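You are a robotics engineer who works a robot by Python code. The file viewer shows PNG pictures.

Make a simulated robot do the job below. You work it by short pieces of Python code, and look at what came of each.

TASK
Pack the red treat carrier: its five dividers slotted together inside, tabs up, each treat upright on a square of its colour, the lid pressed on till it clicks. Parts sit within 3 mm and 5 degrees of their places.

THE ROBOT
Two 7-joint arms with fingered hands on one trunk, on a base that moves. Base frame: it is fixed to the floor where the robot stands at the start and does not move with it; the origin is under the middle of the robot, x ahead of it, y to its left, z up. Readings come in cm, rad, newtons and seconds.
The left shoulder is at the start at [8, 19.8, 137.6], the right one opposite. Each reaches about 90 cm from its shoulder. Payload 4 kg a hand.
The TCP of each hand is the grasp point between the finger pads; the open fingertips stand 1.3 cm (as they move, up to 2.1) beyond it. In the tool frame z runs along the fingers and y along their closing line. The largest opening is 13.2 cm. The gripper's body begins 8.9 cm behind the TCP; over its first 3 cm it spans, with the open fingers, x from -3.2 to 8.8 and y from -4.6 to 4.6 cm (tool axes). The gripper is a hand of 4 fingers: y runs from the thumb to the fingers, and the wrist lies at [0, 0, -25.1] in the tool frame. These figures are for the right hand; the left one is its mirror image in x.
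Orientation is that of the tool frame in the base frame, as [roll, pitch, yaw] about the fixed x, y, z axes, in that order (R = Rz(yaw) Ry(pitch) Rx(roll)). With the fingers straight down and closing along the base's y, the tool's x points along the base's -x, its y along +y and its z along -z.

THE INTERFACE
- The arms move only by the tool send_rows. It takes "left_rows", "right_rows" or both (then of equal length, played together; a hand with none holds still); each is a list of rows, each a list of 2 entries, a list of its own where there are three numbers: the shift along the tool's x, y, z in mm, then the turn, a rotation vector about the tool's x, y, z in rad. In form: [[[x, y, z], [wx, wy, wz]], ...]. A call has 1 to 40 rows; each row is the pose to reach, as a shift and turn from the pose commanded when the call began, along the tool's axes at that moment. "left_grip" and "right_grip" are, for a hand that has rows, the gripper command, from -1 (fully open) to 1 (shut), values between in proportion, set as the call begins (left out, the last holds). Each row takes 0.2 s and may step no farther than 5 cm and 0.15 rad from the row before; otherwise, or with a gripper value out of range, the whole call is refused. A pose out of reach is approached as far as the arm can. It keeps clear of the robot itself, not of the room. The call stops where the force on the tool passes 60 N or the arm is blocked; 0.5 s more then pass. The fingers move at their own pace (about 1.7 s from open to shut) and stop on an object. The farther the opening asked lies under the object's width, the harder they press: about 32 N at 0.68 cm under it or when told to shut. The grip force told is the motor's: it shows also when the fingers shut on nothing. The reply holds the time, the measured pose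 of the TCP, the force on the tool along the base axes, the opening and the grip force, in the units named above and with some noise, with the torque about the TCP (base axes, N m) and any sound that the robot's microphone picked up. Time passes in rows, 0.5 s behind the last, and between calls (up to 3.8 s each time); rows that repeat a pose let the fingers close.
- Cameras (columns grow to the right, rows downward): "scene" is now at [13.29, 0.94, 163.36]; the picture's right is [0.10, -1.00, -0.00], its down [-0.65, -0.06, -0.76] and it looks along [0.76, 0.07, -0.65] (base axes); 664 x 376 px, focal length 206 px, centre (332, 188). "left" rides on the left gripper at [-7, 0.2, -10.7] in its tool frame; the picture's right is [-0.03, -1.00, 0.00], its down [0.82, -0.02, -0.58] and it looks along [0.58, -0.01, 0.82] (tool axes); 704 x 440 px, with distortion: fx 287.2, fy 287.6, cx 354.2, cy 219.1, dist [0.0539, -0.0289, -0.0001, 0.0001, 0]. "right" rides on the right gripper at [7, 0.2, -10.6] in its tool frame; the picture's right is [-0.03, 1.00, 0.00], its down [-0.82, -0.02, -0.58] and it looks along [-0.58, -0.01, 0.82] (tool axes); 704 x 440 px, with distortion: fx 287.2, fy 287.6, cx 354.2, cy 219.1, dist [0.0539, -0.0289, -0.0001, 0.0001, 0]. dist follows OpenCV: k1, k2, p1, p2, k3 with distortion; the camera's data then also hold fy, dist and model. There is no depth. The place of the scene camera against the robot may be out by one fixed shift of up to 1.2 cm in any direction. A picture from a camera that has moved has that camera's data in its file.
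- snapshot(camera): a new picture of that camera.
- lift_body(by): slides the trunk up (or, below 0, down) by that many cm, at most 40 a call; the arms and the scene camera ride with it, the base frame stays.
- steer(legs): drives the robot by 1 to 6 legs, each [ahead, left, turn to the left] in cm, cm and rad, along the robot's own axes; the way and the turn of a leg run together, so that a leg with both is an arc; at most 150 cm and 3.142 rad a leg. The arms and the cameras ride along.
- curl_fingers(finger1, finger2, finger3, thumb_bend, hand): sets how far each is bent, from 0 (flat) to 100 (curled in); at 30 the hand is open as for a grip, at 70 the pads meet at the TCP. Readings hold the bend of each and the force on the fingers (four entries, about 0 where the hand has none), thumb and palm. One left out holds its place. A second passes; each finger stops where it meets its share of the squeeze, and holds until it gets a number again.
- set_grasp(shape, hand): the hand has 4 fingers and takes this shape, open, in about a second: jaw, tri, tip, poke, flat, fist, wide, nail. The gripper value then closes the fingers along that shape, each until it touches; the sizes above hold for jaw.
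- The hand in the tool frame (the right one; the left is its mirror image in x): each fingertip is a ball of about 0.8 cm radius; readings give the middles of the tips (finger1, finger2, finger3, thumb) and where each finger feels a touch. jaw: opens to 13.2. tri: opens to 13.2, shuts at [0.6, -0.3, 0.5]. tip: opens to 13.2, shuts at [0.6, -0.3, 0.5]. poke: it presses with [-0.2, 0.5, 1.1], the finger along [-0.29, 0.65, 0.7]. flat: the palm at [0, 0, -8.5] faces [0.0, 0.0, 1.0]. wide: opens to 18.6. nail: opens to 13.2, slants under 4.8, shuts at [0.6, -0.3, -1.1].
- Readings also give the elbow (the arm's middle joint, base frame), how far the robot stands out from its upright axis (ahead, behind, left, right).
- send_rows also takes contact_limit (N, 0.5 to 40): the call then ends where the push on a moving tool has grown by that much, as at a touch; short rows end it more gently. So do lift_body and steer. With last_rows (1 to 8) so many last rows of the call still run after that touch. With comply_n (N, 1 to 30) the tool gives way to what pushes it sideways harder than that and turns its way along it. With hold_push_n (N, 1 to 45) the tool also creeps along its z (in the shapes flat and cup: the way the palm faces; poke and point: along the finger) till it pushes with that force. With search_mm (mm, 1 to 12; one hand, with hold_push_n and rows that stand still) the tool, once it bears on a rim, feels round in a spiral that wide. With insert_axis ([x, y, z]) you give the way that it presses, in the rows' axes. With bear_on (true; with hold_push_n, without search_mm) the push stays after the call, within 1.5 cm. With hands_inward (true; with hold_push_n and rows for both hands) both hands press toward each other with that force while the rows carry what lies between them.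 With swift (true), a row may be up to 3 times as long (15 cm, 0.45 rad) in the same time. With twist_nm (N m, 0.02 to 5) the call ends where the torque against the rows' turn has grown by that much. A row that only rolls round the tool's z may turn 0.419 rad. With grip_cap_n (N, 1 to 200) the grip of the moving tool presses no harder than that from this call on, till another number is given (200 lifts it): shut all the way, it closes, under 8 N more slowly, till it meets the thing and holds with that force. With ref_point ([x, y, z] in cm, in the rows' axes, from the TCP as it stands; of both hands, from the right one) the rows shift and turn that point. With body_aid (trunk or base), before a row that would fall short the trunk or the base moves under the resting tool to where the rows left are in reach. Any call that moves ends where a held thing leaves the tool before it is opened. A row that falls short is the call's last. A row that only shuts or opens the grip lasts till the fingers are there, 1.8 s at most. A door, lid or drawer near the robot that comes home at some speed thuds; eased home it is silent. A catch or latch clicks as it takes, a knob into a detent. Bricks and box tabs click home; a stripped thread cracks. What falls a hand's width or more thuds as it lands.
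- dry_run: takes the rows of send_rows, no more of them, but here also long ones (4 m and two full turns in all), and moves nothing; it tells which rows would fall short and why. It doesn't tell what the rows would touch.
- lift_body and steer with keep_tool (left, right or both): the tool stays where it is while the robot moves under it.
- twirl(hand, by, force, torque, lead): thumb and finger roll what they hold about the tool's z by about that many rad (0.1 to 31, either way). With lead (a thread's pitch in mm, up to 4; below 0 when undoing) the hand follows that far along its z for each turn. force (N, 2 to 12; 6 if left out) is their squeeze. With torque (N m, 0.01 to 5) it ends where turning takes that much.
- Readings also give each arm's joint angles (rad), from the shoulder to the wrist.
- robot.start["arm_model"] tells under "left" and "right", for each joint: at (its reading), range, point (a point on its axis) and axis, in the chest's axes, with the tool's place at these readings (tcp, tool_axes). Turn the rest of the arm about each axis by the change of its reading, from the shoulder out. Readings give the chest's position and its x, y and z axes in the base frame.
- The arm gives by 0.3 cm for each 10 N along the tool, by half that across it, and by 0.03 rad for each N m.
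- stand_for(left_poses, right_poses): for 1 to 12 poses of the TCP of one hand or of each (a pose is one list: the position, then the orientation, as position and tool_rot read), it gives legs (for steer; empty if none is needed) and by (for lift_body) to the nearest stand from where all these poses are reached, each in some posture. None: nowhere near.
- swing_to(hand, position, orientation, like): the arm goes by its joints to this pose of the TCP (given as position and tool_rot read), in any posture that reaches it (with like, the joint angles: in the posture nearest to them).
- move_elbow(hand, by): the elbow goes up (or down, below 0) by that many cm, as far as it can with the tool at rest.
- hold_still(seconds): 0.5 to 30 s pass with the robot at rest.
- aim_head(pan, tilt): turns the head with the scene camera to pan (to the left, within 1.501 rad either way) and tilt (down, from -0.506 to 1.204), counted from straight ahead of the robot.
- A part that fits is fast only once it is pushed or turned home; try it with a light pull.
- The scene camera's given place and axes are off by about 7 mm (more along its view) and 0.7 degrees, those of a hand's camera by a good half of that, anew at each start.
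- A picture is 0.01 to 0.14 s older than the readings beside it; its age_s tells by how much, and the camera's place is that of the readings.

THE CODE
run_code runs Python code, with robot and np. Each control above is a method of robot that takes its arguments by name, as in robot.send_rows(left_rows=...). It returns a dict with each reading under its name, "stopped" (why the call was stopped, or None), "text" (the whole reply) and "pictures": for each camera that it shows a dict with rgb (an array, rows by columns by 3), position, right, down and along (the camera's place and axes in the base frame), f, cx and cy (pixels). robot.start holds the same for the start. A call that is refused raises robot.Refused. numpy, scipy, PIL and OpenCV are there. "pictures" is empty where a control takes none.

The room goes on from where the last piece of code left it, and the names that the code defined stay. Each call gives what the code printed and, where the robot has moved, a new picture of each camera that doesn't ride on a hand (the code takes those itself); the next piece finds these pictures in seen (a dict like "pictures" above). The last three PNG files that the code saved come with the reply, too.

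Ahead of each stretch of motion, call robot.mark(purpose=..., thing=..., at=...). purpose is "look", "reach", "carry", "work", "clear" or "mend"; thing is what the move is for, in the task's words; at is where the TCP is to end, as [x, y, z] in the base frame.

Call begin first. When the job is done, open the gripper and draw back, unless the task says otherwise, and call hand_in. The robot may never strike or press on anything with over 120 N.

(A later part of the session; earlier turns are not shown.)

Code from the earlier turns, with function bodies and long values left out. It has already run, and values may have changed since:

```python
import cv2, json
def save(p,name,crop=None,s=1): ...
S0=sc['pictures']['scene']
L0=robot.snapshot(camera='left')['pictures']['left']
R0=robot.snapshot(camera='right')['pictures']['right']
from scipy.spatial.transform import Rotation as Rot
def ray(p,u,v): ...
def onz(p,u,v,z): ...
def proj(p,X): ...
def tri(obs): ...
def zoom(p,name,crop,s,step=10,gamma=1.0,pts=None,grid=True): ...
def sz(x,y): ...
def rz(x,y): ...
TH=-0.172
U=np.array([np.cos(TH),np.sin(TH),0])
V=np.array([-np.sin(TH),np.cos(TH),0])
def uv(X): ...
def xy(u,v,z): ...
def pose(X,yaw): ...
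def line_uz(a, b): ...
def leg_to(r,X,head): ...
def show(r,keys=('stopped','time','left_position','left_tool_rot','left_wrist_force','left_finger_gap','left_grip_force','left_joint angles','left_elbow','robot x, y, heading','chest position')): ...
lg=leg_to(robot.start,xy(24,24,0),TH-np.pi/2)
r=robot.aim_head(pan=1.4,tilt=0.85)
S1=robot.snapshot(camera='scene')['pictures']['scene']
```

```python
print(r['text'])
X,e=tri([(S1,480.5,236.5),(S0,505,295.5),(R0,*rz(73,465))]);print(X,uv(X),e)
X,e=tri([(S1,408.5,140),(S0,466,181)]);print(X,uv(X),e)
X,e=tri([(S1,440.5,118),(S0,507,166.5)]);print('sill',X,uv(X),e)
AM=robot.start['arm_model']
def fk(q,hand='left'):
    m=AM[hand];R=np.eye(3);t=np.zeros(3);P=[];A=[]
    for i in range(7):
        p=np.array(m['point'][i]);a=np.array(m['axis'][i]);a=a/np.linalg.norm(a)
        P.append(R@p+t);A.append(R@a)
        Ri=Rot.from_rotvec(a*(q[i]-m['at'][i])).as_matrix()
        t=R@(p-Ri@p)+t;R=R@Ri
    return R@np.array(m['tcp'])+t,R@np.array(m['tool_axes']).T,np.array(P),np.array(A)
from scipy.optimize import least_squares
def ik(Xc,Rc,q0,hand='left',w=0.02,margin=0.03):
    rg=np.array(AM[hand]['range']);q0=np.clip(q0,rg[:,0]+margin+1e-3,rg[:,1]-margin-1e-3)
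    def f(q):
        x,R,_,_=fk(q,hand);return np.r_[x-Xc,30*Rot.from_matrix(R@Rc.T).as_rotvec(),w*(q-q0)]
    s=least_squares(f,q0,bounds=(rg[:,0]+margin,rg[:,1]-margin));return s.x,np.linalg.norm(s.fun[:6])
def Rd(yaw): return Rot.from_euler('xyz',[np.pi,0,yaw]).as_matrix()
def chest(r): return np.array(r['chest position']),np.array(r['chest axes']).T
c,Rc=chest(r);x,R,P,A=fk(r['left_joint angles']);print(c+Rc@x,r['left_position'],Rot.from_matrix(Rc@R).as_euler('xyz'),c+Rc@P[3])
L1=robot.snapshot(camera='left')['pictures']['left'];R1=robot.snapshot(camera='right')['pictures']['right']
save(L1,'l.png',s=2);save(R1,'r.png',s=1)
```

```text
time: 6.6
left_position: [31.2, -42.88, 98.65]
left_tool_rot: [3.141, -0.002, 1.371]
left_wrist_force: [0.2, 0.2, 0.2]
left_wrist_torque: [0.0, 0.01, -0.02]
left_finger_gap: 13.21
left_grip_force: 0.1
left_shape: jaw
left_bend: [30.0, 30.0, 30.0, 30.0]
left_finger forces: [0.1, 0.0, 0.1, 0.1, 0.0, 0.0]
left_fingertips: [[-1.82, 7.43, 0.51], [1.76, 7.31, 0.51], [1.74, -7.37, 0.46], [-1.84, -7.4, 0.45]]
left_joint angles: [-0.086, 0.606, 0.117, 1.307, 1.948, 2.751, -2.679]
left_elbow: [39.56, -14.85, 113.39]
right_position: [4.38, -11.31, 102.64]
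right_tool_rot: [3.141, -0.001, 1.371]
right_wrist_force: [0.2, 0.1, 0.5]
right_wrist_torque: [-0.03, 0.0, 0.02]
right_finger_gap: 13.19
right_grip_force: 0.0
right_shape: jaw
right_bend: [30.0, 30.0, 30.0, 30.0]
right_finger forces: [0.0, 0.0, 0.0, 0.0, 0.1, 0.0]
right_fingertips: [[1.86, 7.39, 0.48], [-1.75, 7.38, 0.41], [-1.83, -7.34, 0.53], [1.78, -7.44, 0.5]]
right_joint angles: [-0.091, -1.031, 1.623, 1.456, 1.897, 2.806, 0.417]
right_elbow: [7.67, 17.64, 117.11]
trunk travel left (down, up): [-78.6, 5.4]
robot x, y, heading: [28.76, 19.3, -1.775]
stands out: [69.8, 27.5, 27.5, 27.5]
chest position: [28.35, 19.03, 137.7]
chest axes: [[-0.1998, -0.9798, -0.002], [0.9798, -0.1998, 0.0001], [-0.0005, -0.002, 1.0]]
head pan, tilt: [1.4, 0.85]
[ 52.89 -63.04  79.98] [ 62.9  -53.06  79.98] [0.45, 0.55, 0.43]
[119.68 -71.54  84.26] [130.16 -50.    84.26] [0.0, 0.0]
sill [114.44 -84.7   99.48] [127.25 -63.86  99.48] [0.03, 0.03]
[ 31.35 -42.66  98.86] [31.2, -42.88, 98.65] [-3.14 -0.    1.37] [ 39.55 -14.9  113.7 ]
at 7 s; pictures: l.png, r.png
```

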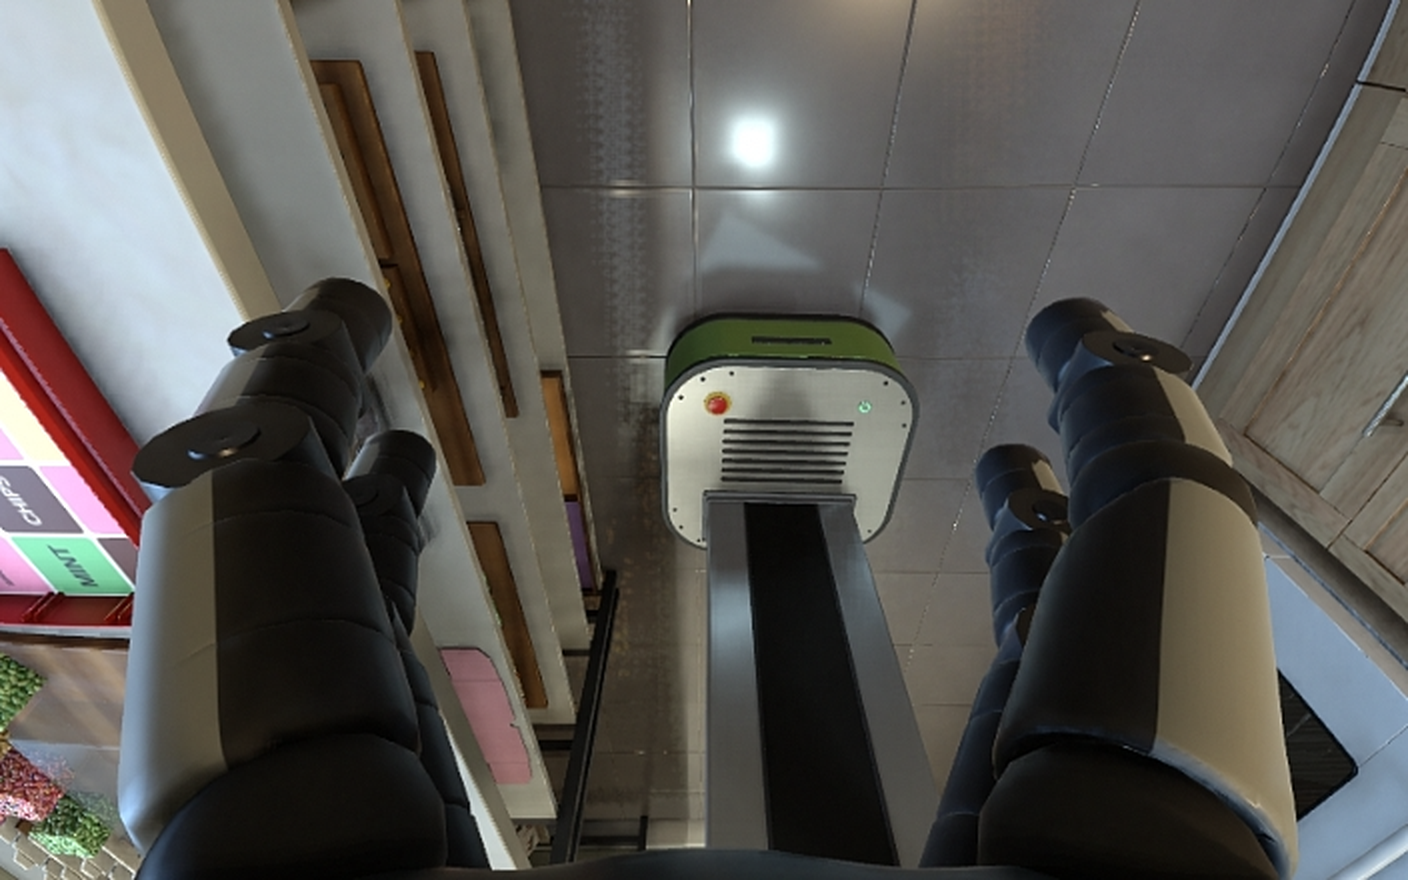

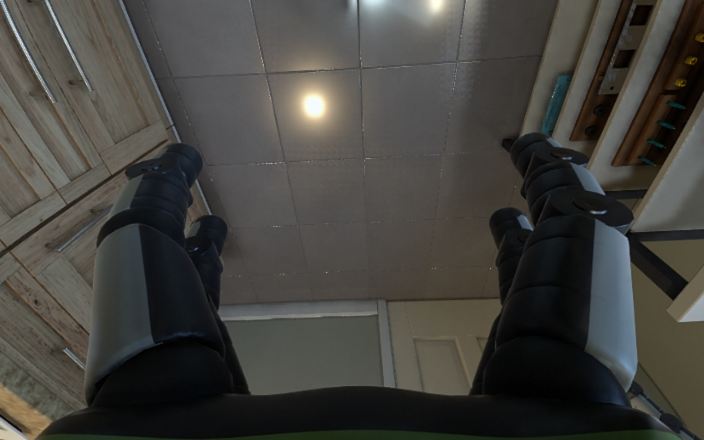

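```python
a,b=onz(L1,*rz(690,5),0),onz(L1,*rz(702,690),0);print('tile',a,b,np.arctan2(*(b-a)[[0,1]]))
a,b=onz(L1,*rz(545,186),0),onz(L1,*rz(1290,186),0);print('tile',a,b,np.arctan2(*(a-b)[[1,0]]))
a,b=onz(L1,*rz(92,0),80),onz(L1,*rz(515,868),80);print('edge',uv(a),uv(b),np.arctan2(*(b-a)[[0,1]]))
for n,q1,q2 in [('low',(L1,*rz(540,180)),(R0,300,124)),('s2',(L1,*rz(500,180)),(R0,300,145)),('s3',(L1,*rz(437,180)),(R0,300,170)),('s4',(L1,*rz(345,180)),(R0,300,206))]: print(n,line_uz(q1,q2))
print('far leg foot',uv(onz(L1,*rz(610,572),0)))
for zz in(28,30,32): print([ (Rc.T@(onz(L1,*rz(*q),zz)-c))[:2] for q in [(662,420),(668,385),(690,365),(720,358),(790,358),(860,358),(895,372),(918,410)]])
```

```text
tile [ 32.48 -52.37   0.  ] [ 63.55 126.74   0.  ] 0.17176241808220968
tile [ 62.42 -32.22   0.  ] [-65.6   -9.19   0.  ] -0.17794117181861985
edge [ 62.82 -44.88  80.  ] [62.73 42.75 80.  ] 0.17104362086707195
low [66.44  4.71]
s2 [66.27 25.02]
s3 [72.99 28.86]
s4 [70.81 52.68]
far leg foot [65.88 78.51 -0.  ]
[array([13.55, 21.91]), array([20.37, 20.79]), array([24.1 , 17.25]), array([25.46, 12.55]), array([25.74,  1.56]), array([26.  , -9.37]), array([ 23.66, -15.35]), array([ 16.66, -20.66])]
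[array([14.87, 21.75]), array([21.52, 20.66]), array([25.16, 17.21]), array([26.49, 12.62]), array([26.76,  1.9 ]), array([27.01, -8.76]), array([ 24.73, -14.59]), array([ 17.9 , -19.77])]
[array([16.19, 21.59]), array([22.68, 20.52]), array([26.22, 17.16]), array([27.52, 12.69]), array([27.78,  2.24]), array([28.03, -8.15]), array([ 25.81, -13.83]), array([ 19.15, -18.88])]
at 7 s; pictures: none, as the robot has not moved
```

```python
def stand(u,v,ang,z):
    h=TH-ang; return xy(u,v,z),Rot.from_euler('z',h).as_matrix()
def tryik(st,X,R,q0):
    c,Rc=st; q,e=ik(Rc.T@(X-c),Rc.T@R,np.array(q0)); x,_,P,_=fk(q); return q,e,uv(c+Rc@P[3])
st=stand(36.5,15,1.2,114)
q0=r['left_joint angles']
for nm,p in [('car',(83.5,-23,86)),('carfar',(90,-33,83)),('rack',(105,33,87)),('rackfar',(118,33,87)),('pink',(115,19,83)),('lid',(87.6,15,87))]:
    out=[]
    for ya in range(-180,180,45):
        best=None
        for q7 in (-2,0,2):
            qq=list(q0);qq[6]=q7;qq[0]=np.arctan2(p[1]-15,p[0]-57.7)+1.2
            q,e,el=tryik(st,xy(*p),Rd(TH+np.radians(ya)),qq)
            if best is None or e<best[1]-1e-3: best=(q,e,el)
        out.append((ya,round(best[1],1),round(best[0][6],2)))
    print(nm,out,best[0],best[2])
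```

```text
car [(-180, np.float64(0.0), np.float64(-1.87)), (-135, np.float64(0.0), np.float64(-1.08)), (-90, np.float64(0.0), np.float64(-0.29)), (-45, np.float64(0.0), np.float64(0.49)), (0, np.float64(0.0), np.float64(1.28)), (45, np.float64(0.0), np.float64(2.06)), (90, np.float64(0.0), np.float64(2.85)), (135, np.float64(0.0), np.float64(-2.65))] [ 0.23  0.01  1.51  0.52  1.87  2.83 -2.65] [ 67.37   0.74 100.16]
carfar [(-180, np.float64(0.0), np.float64(-1.85)), (-135, np.float64(0.0), np.float64(-1.08)), (-90, np.float64(0.0), np.float64(-0.29)), (-45, np.float64(0.0), np.float64(0.5)), (0, np.float64(0.0), np.float64(1.28)), (45, np.float64(0.0), np.float64(2.07)), (90, np.float64(0.0), np.float64(-2.97)), (135, np.float64(0.0), np.float64(-2.58))] [ 0.22  0.83  0.23  0.97  1.94  2.76 -2.58] [73.84 -9.01 97.77]
rack [(-180, np.float64(0.0), np.float64(-2.97)), (-135, np.float64(0.0), np.float64(-2.42)), (-90, np.float64(0.0), np.float64(-1.63)), (-45, np.float64(0.0), np.float64(-0.85)), (0, np.float64(0.0), np.float64(-0.06)), (45, np.float64(0.0), np.float64(0.72)), (90, np.float64(0.0), np.float64(1.51)), (135, np.float64(0.0), np.float64(2.29))] [1.56 0.3  1.24 0.51 1.87 2.83 2.29] [ 78.2   22.75 101.16]
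rackfar [(-180, np.float64(0.0), np.float64(-2.79)), (-135, np.float64(0.0), np.float64(-2.01)), (-90, np.float64(0.0), np.float64(-1.23)), (-45, np.float64(0.0), np.float64(-0.45)), (0, np.float64(0.0), np.float64(0.34)), (45, np.float64(0.0), np.float64(1.12)), (90, np.float64(0.0), np.float64(1.91)), (135, np.float64(0.0), np.float64(2.69))] [ 1.49  1.28 -0.13  0.75  2.2   2.44  2.69] [ 89.24  24.38 105.64]
pink [(-180, np.float64(0.0), np.float64(-2.83)), (-135, np.float64(0.0), np.float64(-2.13)), (-90, np.float64(0.0), np.float64(-1.34)), (-45, np.float64(0.0), np.float64(-0.55)), (0, np.float64(0.0), np.float64(0.23)), (45, np.float64(0.0), np.float64(1.02)), (90, np.float64(0.0), np.float64(1.8)), (135, np.float64(0.0), np.float64(2.59))] [1.27 0.84 0.18 1.03 1.87 2.83 2.59] [86.38 16.95 97.16]
lid [(-180, np.float64(5.5), np.float64(-2.84)), (-135, np.float64(5.5), np.float64(-2.06)), (-90, np.float64(5.5), np.float64(-1.27)), (-45, np.float64(5.5), np.float64(-0.49)), (0, np.float64(5.5), np.float64(0.3)), (45, np.float64(5.5), np.float64(1.09)), (90, np.float64(5.5), np.float64(1.87)), (135, np.float64(5.5), np.float64(2.66))] [ 1.2  -0.96  1.63  1.52  1.87  2.83  2.66] [57.21 14.92 93.45]
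at 7 s; pictures: none, as the robot has not moved
```

```python
for dz in (-40,-36,-32,-28,-24,-20,-16,-12):
    ok=[]
    for d in range(26,68,2):
        best=9
        for q0 in ([0,0.6,0.12,1.31,1.95,2.75,0],[0,-0.5,1.5,1,1.9,2.8,0],[0,1.2,0,0.5,2.2,2.3,0]):
            q,e=ik(np.array([7.7+d,19.77,dz]),Rd(0),np.array(q0),margin=0.02); best=min(best,e)
            if best<0.05:break
        if best<0.05: ok.append(d)
    print(dz,ok[:1],ok[-1:],len(ok))
```

```text
-40 [26] [62] 19
-36 [26] [62] 19
-32 [40] [64] 13
-28 [44] [64] 11
-24 [48] [64] 9
-20 [50] [64] 8
-16 [54] [64] 6
-12 [58] [62] 3
at 7 s; pictures: none, as the robot has not moved
```

```python
lg=leg_to(r,xy(36,17,0),TH-1.2); print(lg)
robot.mark(purpose='reach',thing='dividers',at=list(map(float,xy(71.8,-33.4,98.6))))
r=robot.steer(legs=[lg]); show(r); print(uv([*r['robot x, y, heading'][:2],0]))
if r['stopped'] is None:
    r=robot.lift_body(by=-13,keep_tool='left'); show(r)
def snap(): return robot.snapshot(camera='left')['pictures']['left']
L2=snap(); save(L2,'l.png',s=2)
```

```text
[8.745382620179527, 9.707481456353836, 0.403]
{'stopped': None, 'time': 8.9, 'left_position': [64.33, -45.59, 98.59], 'left_tool_rot': [3.141, 0.0, 1.762], 'left_wrist_force': [-0.3, 0.1, 0.2], 'left_finger_gap': 13.21, 'left_grip_force': 0.1, 'left_joint angles': [-0.086, 0.604, 0.119, 1.307, 1.946, 2.752, -2.681], 'left_elbow': [60.94, -16.5, 113.41], 'robot x, y, heading': [37.7, 11.19, -1.376], 'chest position': [37.88, 10.46, 137.62]}
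[35.23 17.48  0.  ]
{'stopped': None, 'time': 11.0, 'left_position': [64.27, -45.61, 98.73], 'left_tool_rot': [3.141, 0.0, 1.762], 'left_wrist_force': [-0.2, -0.1, 0.1], 'left_finger_gap': 13.21, 'left_grip_force': 0.1, 'left_joint angles': [-0.086, 0.609, 0.148, 1.306, 1.84, 2.868, -2.787], 'left_elbow': [61.26, -17.02, 112.85], 'robot x, y, heading': [37.69, 11.2, -1.376], 'chest position': [37.74, 10.54, 136.32]}
  EXTRA: ['right hand out of reach, approached as far as the arm can: row 1']
at 11 s; pictures: scene, l.png
```

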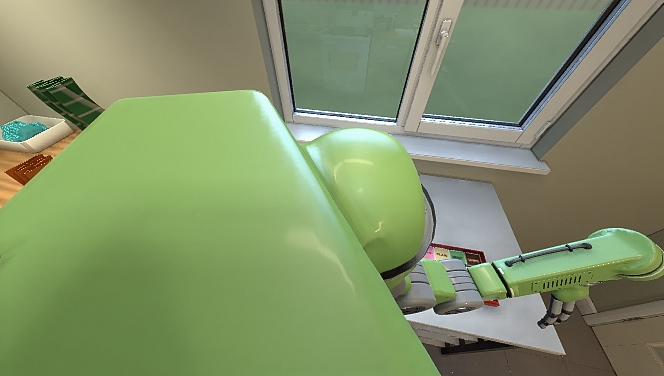

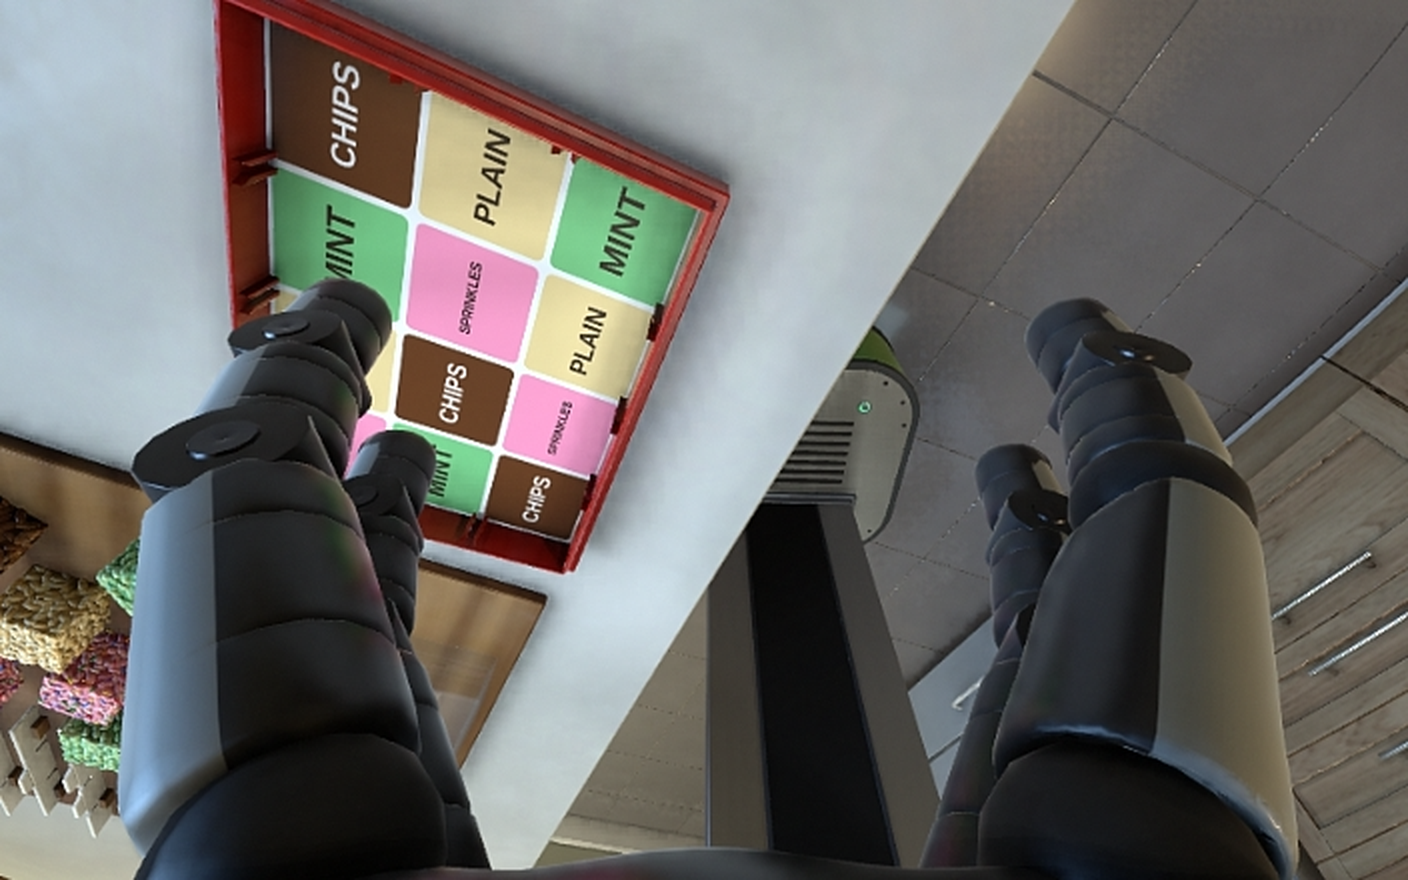

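```python
from scipy.spatial.transform import Slerp
def cur(r,h='left'): return np.array(r[h+'_position'],float),Rot.from_euler('xyz',r[h+'_tool_rot']).as_matrix()
def T(u,v,z,yaw,tilt=None):
    R=Rd(TH+np.radians(yaw))
    if tilt is not None: R=Rot.from_rotvec(tilt).as_matrix()@R
    return xy(u,v,z),R
def path_rows(start,wps,vmax=4.0,wmax=0.135,ramp=2.0,rnd=0.0,nmin=2):
    P=[start[0]]+[w[0] for w in wps];Rs=[start[1]]+[w[1] for w in wps]
    cost=[max(np.linalg.norm(P[i+1]-P[i])/vmax,Rot.from_matrix(Rs[i].T@Rs[i+1]).magnitude()/wmax,1e-3) for i in range(len(wps))]
    S=np.r_[0,np.cumsum(cost)];L=S[-1];sl=Slerp(S,Rot.from_matrix(np.array(Rs)))
    def pos(s):
        ss=s+np.linspace(-1,1,9)*min(rnd,s,L-s)
        return np.array([np.interp(ss,S,np.array(P)[:,k]).mean() for k in range(3)])
    n=max(nmin,int(np.ceil(L+ramp)));t=np.arange(n)+.5
    v=np.minimum(1,np.minimum(t,n-t)/max(ramp,1e-6));s=np.cumsum(v)/v.sum()*L
    out=[(pos(min(x,L)),sl(min(x,L)).as_matrix()) for x in s];out[-1]=(P[-1],Rs[-1])
    return out
def torows(start,poses):
    return [[(start[1].T@(p-start[0])*10).tolist(),Rot.from_matrix(start[1].T@R).as_rotvec().tolist()] for p,R in poses]
LAST={'r':r}
def go(wps,vmax=4.0,wmax=0.135,ramp=2.0,rnd=0.0,dry=False,quiet=False,nmin=2,hold=0,start=None,**kw):
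    st=start or cur(LAST['r']);ps=path_rows(st,wps,vmax,wmax,ramp,rnd,nmin);rows=torows(st,ps+[ps[-1]]*hold)
    if dry: print(len(rows),robot.dry_run(left_rows=rows)['text']);return
    rr=robot.send_rows(left_rows=rows,**kw);LAST['r']=rr
    if not quiet: rep(rr)
    return rr
def yawof(R):
    return np.degrees(np.arctan2(R[:,0]@V,R[:,0]@U))
def rep(rr):
    LAST['r']=rr;p,R=cur(rr);F=np.array(rr['left_wrist_force'])
    print('t',rr['time'],'uvz',uv(p),'yaw %.1f'%yawof(R),'zax',np.degrees(uv(R[:,2])[:2]),'F',uv(F),'M',uv(rr['left_wrist_torque']),'gap',rr['left_finger_gap'],'gf',rr['left_grip_force'],'q',rr['left_joint angles'],'el',uv(rr['left_elbow']),'chest',rr['chest position'][2],'stop',rr['stopped'])
    ex=[l for l in rr['text'].split('\n') if not l.startswith(('left_','right_','time','trunk t','robot x','stands','chest','head'))]
    if ex: print('  EXTRA:',ex)
def mark(p,t,X): robot.mark(purpose=p,thing=t,at=[float(a) for a in X])
print(uv(r['chest position']))
go([T(84,-14,99,-90)],dry=True)
```

```text
[ 35.38  16.84 136.32]
23 every row is in reach
left fingertips at the last pose, as now bent (base frame): [[73.3, -24.9, 98.6], [72.7, -28.5, 98.6], [87.3, -31.0, 98.6], [87.9, -27.5, 98.6]]
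at 11 s; pictures: scene
```

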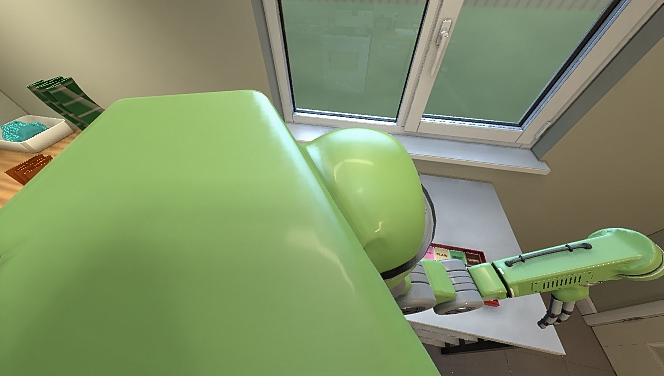

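```python
mark('reach','dividers',xy(84,-14,97))
r=go([T(84,-14,97,-90)])
L3=snap(); save(L3,'l.png',s=2)
```

```text
t 16.4 uvz [ 84.01 -13.74  97.22] yaw -90.0 zax [ 0.15 -0.06] F [-0.77 -0.24 -0.6 ] M [ 0.03  0.01 -0.01] gap 13.21 gf 0.1 q [0.368, -0.159, 0.984, 1.243, 1.827, 2.88, -0.476] el [ 64.8    7.55 110.96] chest 136.28 stop None
  EXTRA: ["left joints allow a turn about the tool's z of: [2.967, -3.316]"]
at 16 s; pictures: scene, l.png
```

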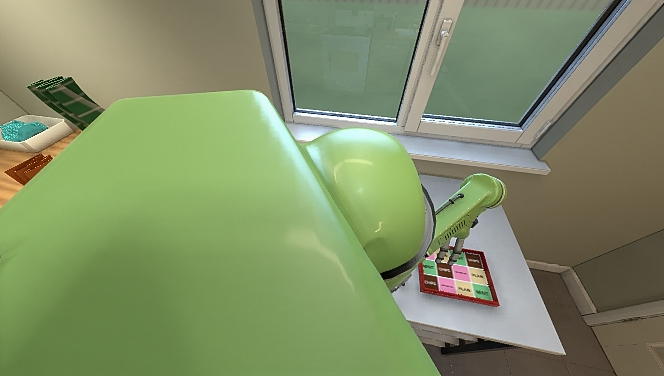

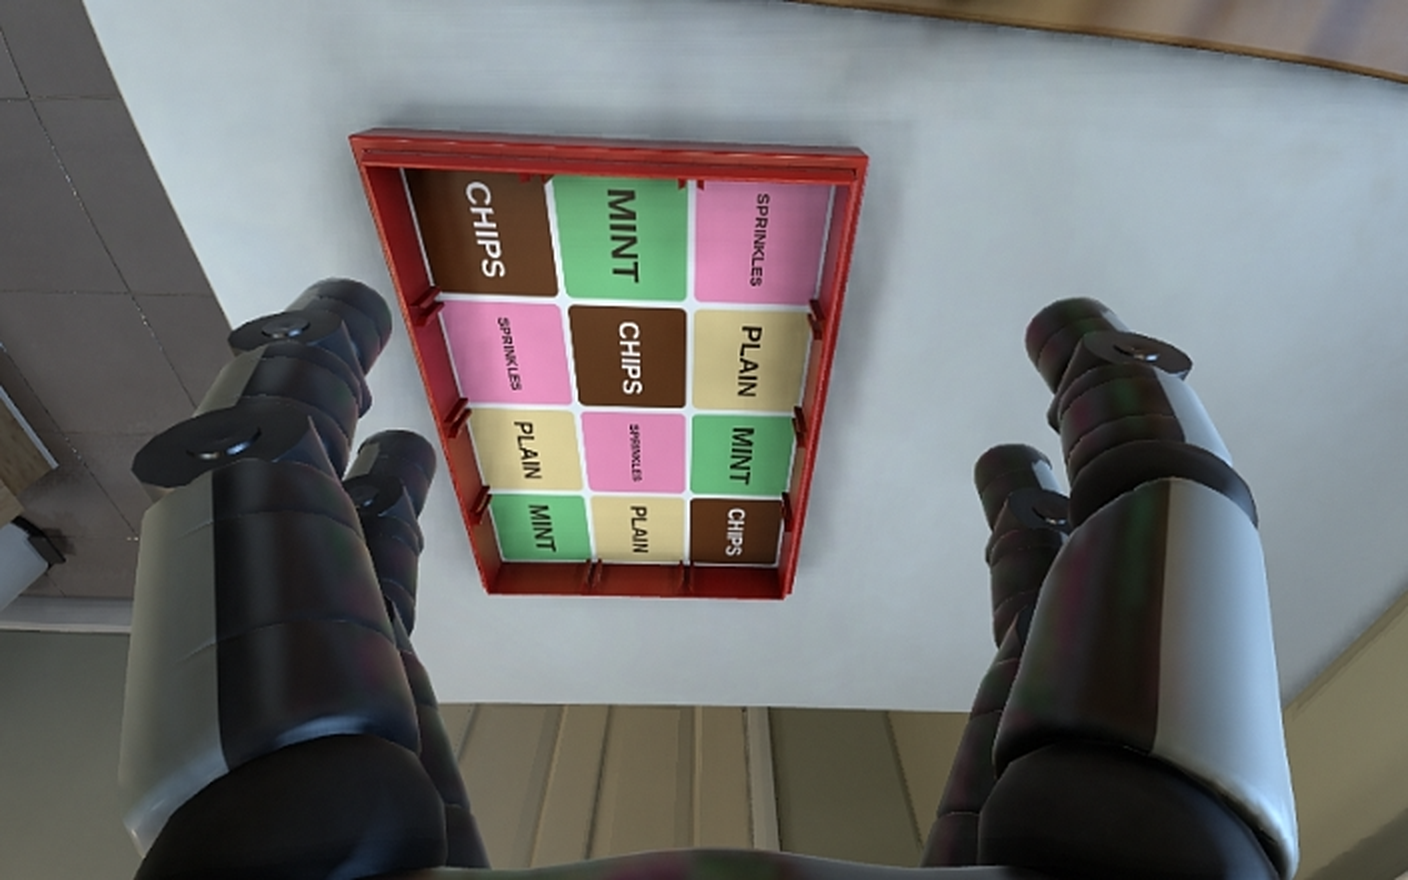

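```python
zoom(L3,'a.png',(165,55,445,215),5,step=20,gamma=0.75)
zoom(L3,'b.png',(200,180,430,310),6,step=20,gamma=0.75)
zoom(L2,'c.png',(95,0,380,200),5,step=20,gamma=0.75)
```

```text
at 16 s; pictures: a.png, b.png, c.png
```

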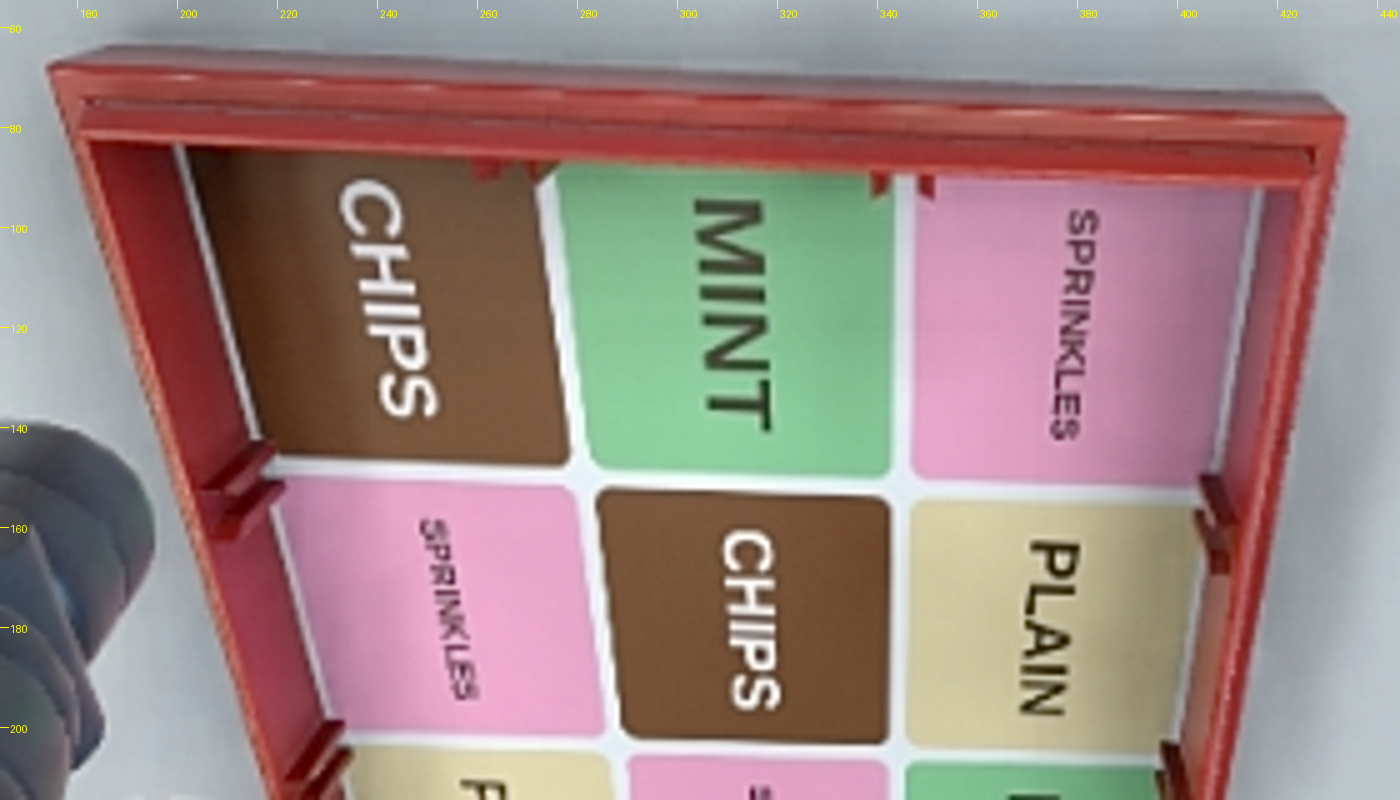

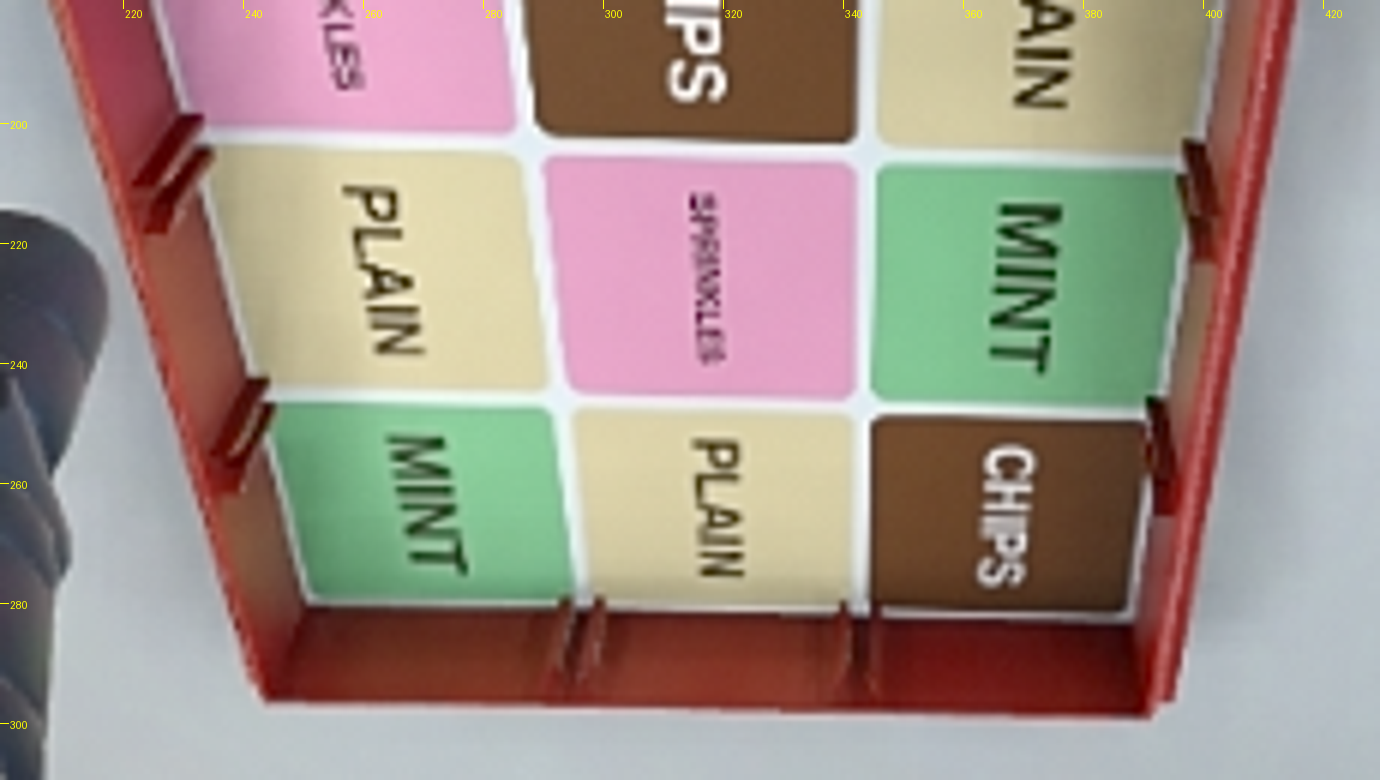

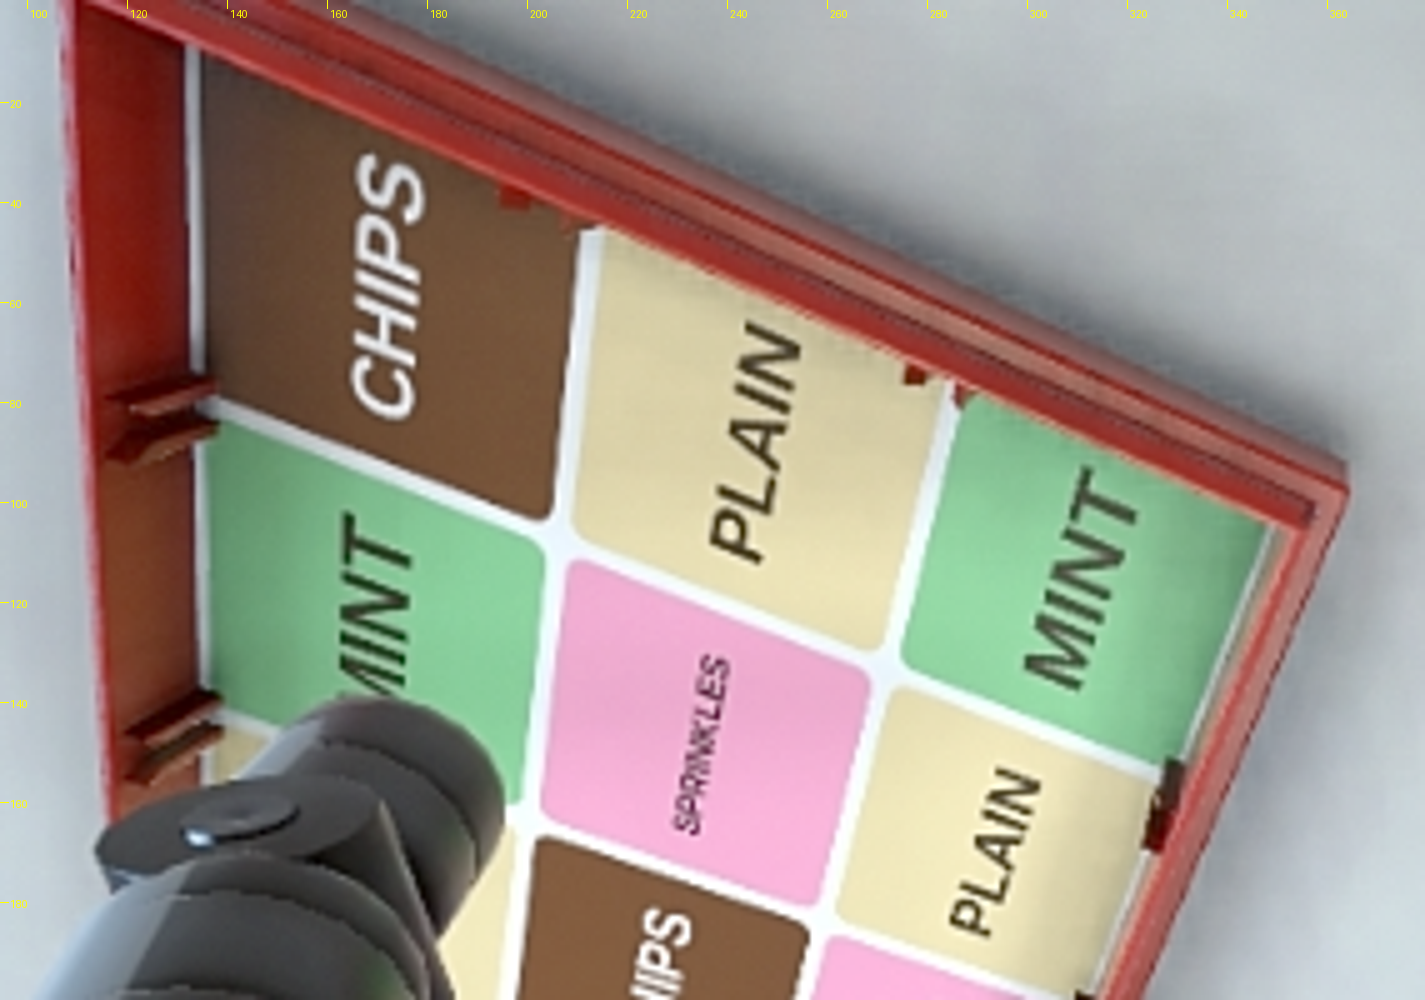

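```python
from scipy.ndimage import map_coordinates, gaussian_filter
def Z(c,s): return lambda x,y:(c[0]+x/s-.5,c[1]+y/s-.5)
a_=Z((165,55),5);b_=Z((200,180),6);c_=Z((95,0),5)
for q3,q2 in [(b_(560,400),c_(888,668)),(b_(862,407),c_(558,540)),(b_(530,145),c_(822,922)),(b_(866,153),c_(528,822))]:
    X,e=tri([(L3,*q3),(L2,*q2)]);print(uv(X),e)
X,e=tri([(L3,*b_(263,700)),(L2,*c_(1305,533))]);print('rim inner corner',uv(X),e)
X,e=tri([(L3,*a_(85,138)),(L2,*rz(567,572))]);print('rim inner corner',uv(X),e)
DC=np.zeros(6)
def cal(p,dc=None):
    dc=DC if dc is None else dc
    Rm=np.array([p['right'],p['down'],p['along']]).T
    Uu,_,Vt=np.linalg.svd(Rm);Rm=Uu@Vt
    R2=Rm@Rot.from_rotvec(dc[3:]).as_matrix();q=dict(p)
    q['position']=np.array(p['position'])+Rm@dc[:3];q['right'],q['down'],q['along']=R2.T
    return q
def carpt(cp,b,a,z=0.0):
    # cp: u,v,zfloor,yaw,pitch_b,pitch_a ; b across (u), a along (v)
    c,s=np.cos(cp[3]),np.sin(cp[3]);b=np.asarray(b,float);a=np.asarray(a,float)
    uu=cp[0]+c*b-s*a;vv=cp[1]+s*b+c*a
    return uu[...,None]*U+vv[...,None]*V+(cp[2]+z+0*uu)[...,None]*np.array([0,0,1.])
def grid_samples():
    out=[]
    for b in(-.5,.5):
        for a0 in(-2,-1,0,1):
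            for t in np.linspace(.2,.8,7): out.append((b,a0+t,0))
    for a in(-1,0,1):
        for b0 in(-1.5,-.5,.5):
            for t in np.linspace(.2,.8,7): out.append((b0+t,a,1))
    return np.array(out)
def meas_grid(p,cp,srch=0.55,hw=0.19):
    img=p['rgb'].astype(float).min(2);pc=cal(p);obs=[]
    for b,a,k in grid_samples():
        s=np.linspace(-srch-hw,srch+hw,121);prof=0
        for o in(-.15,0,.15):
            X=carpt(cp,b*cp[4]+(s if k==0 else o+0*s),a*cp[5]+(o+0*s if k==0 else s));px=proj(pc,X)
            prof=prof+map_coordinates(img,[px[:,1],px[:,0]],order=3,prefilter=False,mode='nearest')/3
        if px.min()<2 or px[:,0].max()>701 or px[:,1].max()>437: continue
        i=np.argmax(prof)
        if i<25 or i>95: continue
        lo1,lo2=np.median(prof[max(0,i-38):i-24]),np.median(prof[i+24:i+38])
        if prof[i]-max(lo1,lo2)<22 or prof[i]<140: continue
        def cross(d,lo):
            th=(prof[i]+lo)/2;j=i
            while 0<j<120 and prof[j]>th:j+=d
            return s[j]+(s[j-d]-s[j])*(th-prof[j])/(prof[j-d]-prof[j]+1e-9)
        s1,s2=cross(-1,lo1),cross(1,lo2)
        if not .25<s2-s1<.6: continue
        m=(s1+s2)/2
        X=carpt(cp,b*cp[4]+(m if k==0 else 0),a*cp[5]+(0 if k==0 else m))
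        obs.append((*proj(pc,X)[0],k,b if k==0 else a,s2-s1))
    return np.array(obs)
def rays(p,px):
    K=np.array([[p['f'],0,p['cx']],[0,p['fy'],p['cy']],[0,0,1]])
    n=cv2.undistortPoints(np.array(px,float).reshape(-1,1,2),K,np.array(p['dist'],float))[:,0]
    return n[:,:1]*p['right']+n[:,1:]*p['down']+p['along']
def tocar(cp,X):
    X=np.atleast_2d(X);du=X@U-cp[0];dv=X@V-cp[1];c,s=np.cos(cp[3]),np.sin(cp[3])
    return np.c_[c*du+s*dv,-s*du+c*dv,X[:,2]-cp[2]]
def grid_res(pc,cp,obs):
    d=rays(pc,obs[:,:2]);X=pc['position']+d*((cp[2]-pc['position'][2])/d[:,2])[:,None];q=tocar(cp,X)
    return np.where(obs[:,2]==0,q[:,0]-obs[:,3]*cp[4],q[:,1]-obs[:,3]*cp[5])
```

```text
[ 77.28 -28.87  82.21] [0.04, 0.04]
[ 83.14 -28.88  82.26] [0.0, 0.0]
[ 77.34 -23.02  82.28] [0.04, 0.04]
[ 83.17 -23.03  82.29] [0.03, 0.03]
rim inner corner [ 71.22 -34.73  84.64] [0.1, 0.1]
rim inner corner [ 71.37 -11.37  84.58] [0.11, 0.11]
at 16 s; pictures: none, as the robot has not moved
```

```python
mark('reach','dividers',xy(104,20,98))
r=go([T(104,20,98,-90)])
L4=snap(); save(L4,'l.png',s=2)
```

```text
t 19.3 uvz [104.12  20.03  97.65] yaw -90.1 zax [-0.26  0.06] F [-0.5   1.13  0.6 ] M [ 0.04  0.04 -0.03] gap 13.21 gf 0.1 q [1.278, 0.093, 0.967, 0.908, 2.087, 2.587, -1.126] el [ 74.57  18.24 114.52] chest 136.36 stop None
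  EXTRA: ["left joints allow a turn about the tool's z of: [2.269, -4.363]"]
at 19 s; pictures: scene, l.png
```

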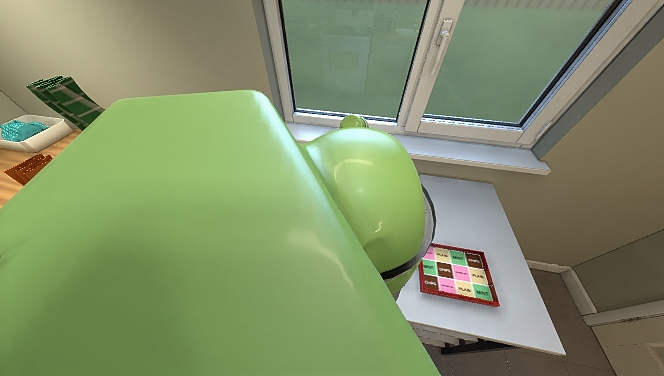

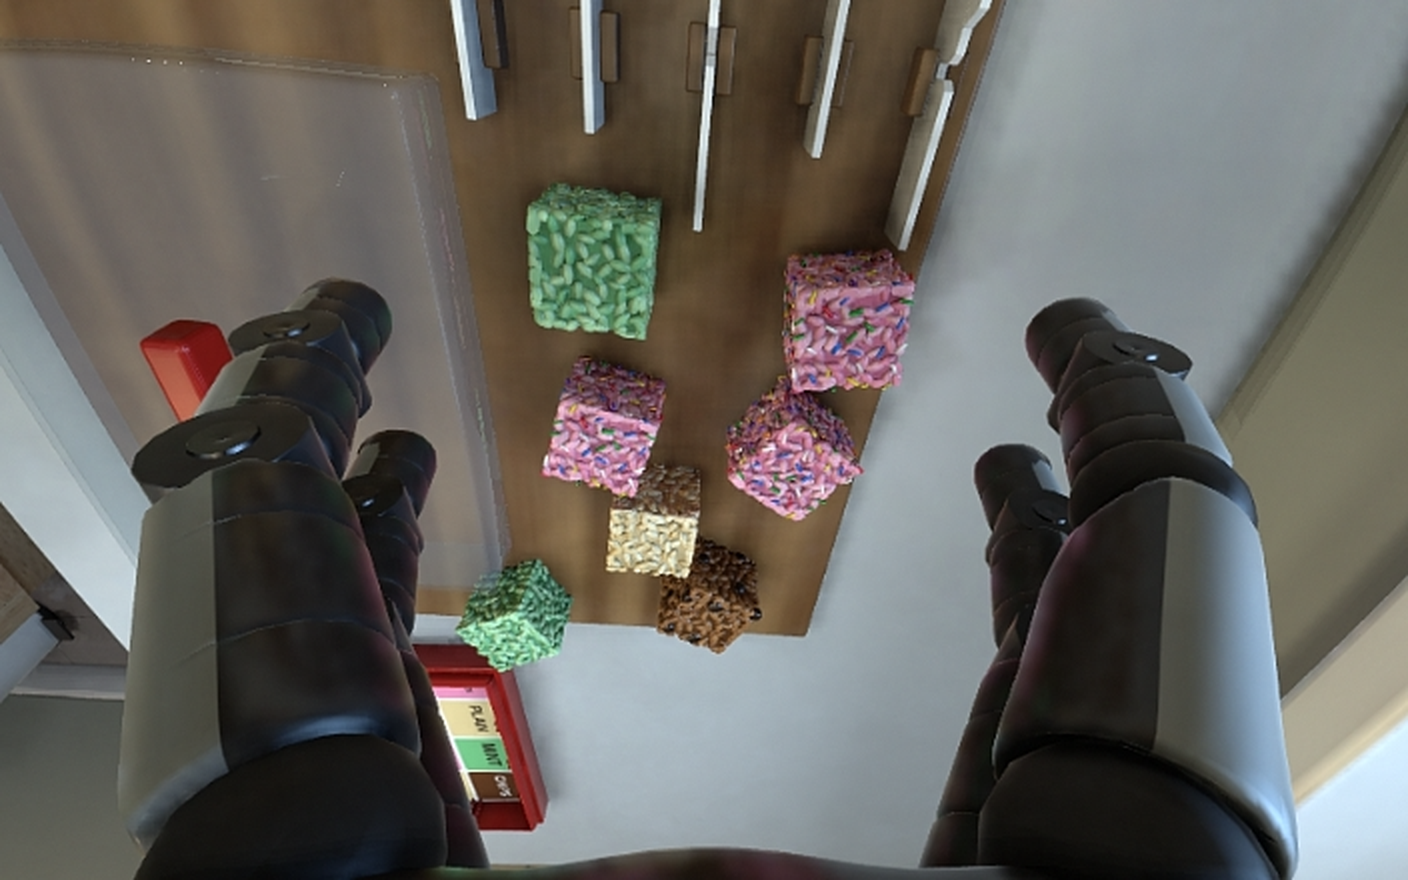

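```python
for q in [(478,115),(592,130),(698,228),(815,155),(902,248)]: print(uv(onz(L4,*rz(*q),85.5)))
mark('reach','dividers',xy(104,40,97))
r=go([T(104,40,97,-90)])
L5=snap(); save(L5,'l.png',s=2)
```

```text
[96.06 24.26 85.5 ]
[99.89 23.94 85.5 ]
[103.6   20.79  85.5 ]
[107.72  23.36  85.5 ]
[111.51  20.2   85.5 ]
t 21.7 uvz [103.74  39.78  97.19] yaw -90.1 zax [-0.15  0.17] F [-0.41 -0.58 -0.4 ] M [-0.01  0.01  0.  ] gap 13.21 gf 0.1 q [1.663, 0.33, 0.805, 0.745, 2.229, 2.398, -1.367] el [ 76.37  26.42 116.66] chest 136.24 stop None
  EXTRA: ["left joints allow a turn about the tool's z of: [1.745, -4.538]"]
at 22 s; pictures: scene, l.png
```

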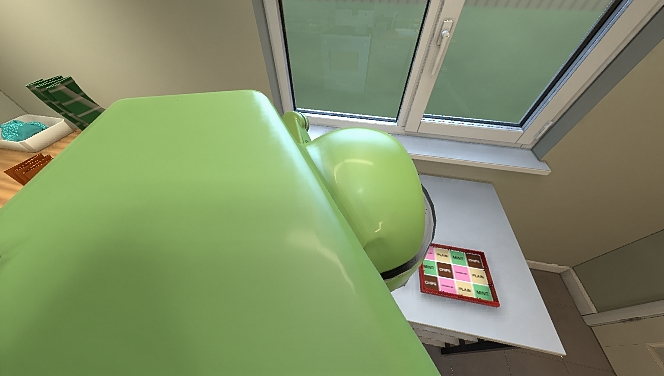

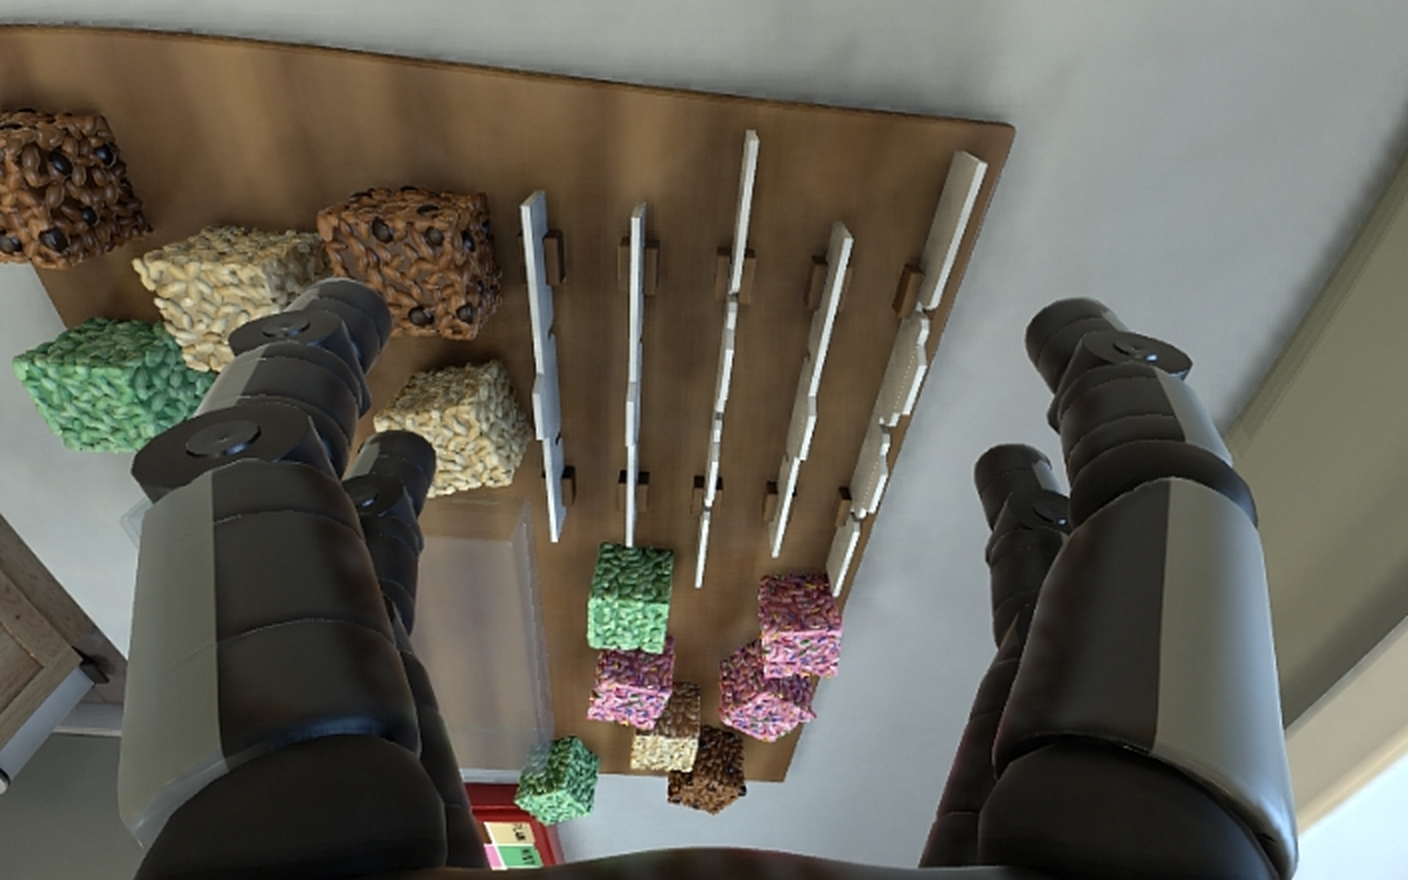

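```python
zoom(L5,'a.png',(340,55,510,200),7,step=10)
zoom(L5,'b.png',(330,170,480,305),7.5,step=10)
zoom(L4,'c.png',(330,0,510,135),7,step=10)
```

```text
at 22 s; pictures: a.png, b.png, c.png
```

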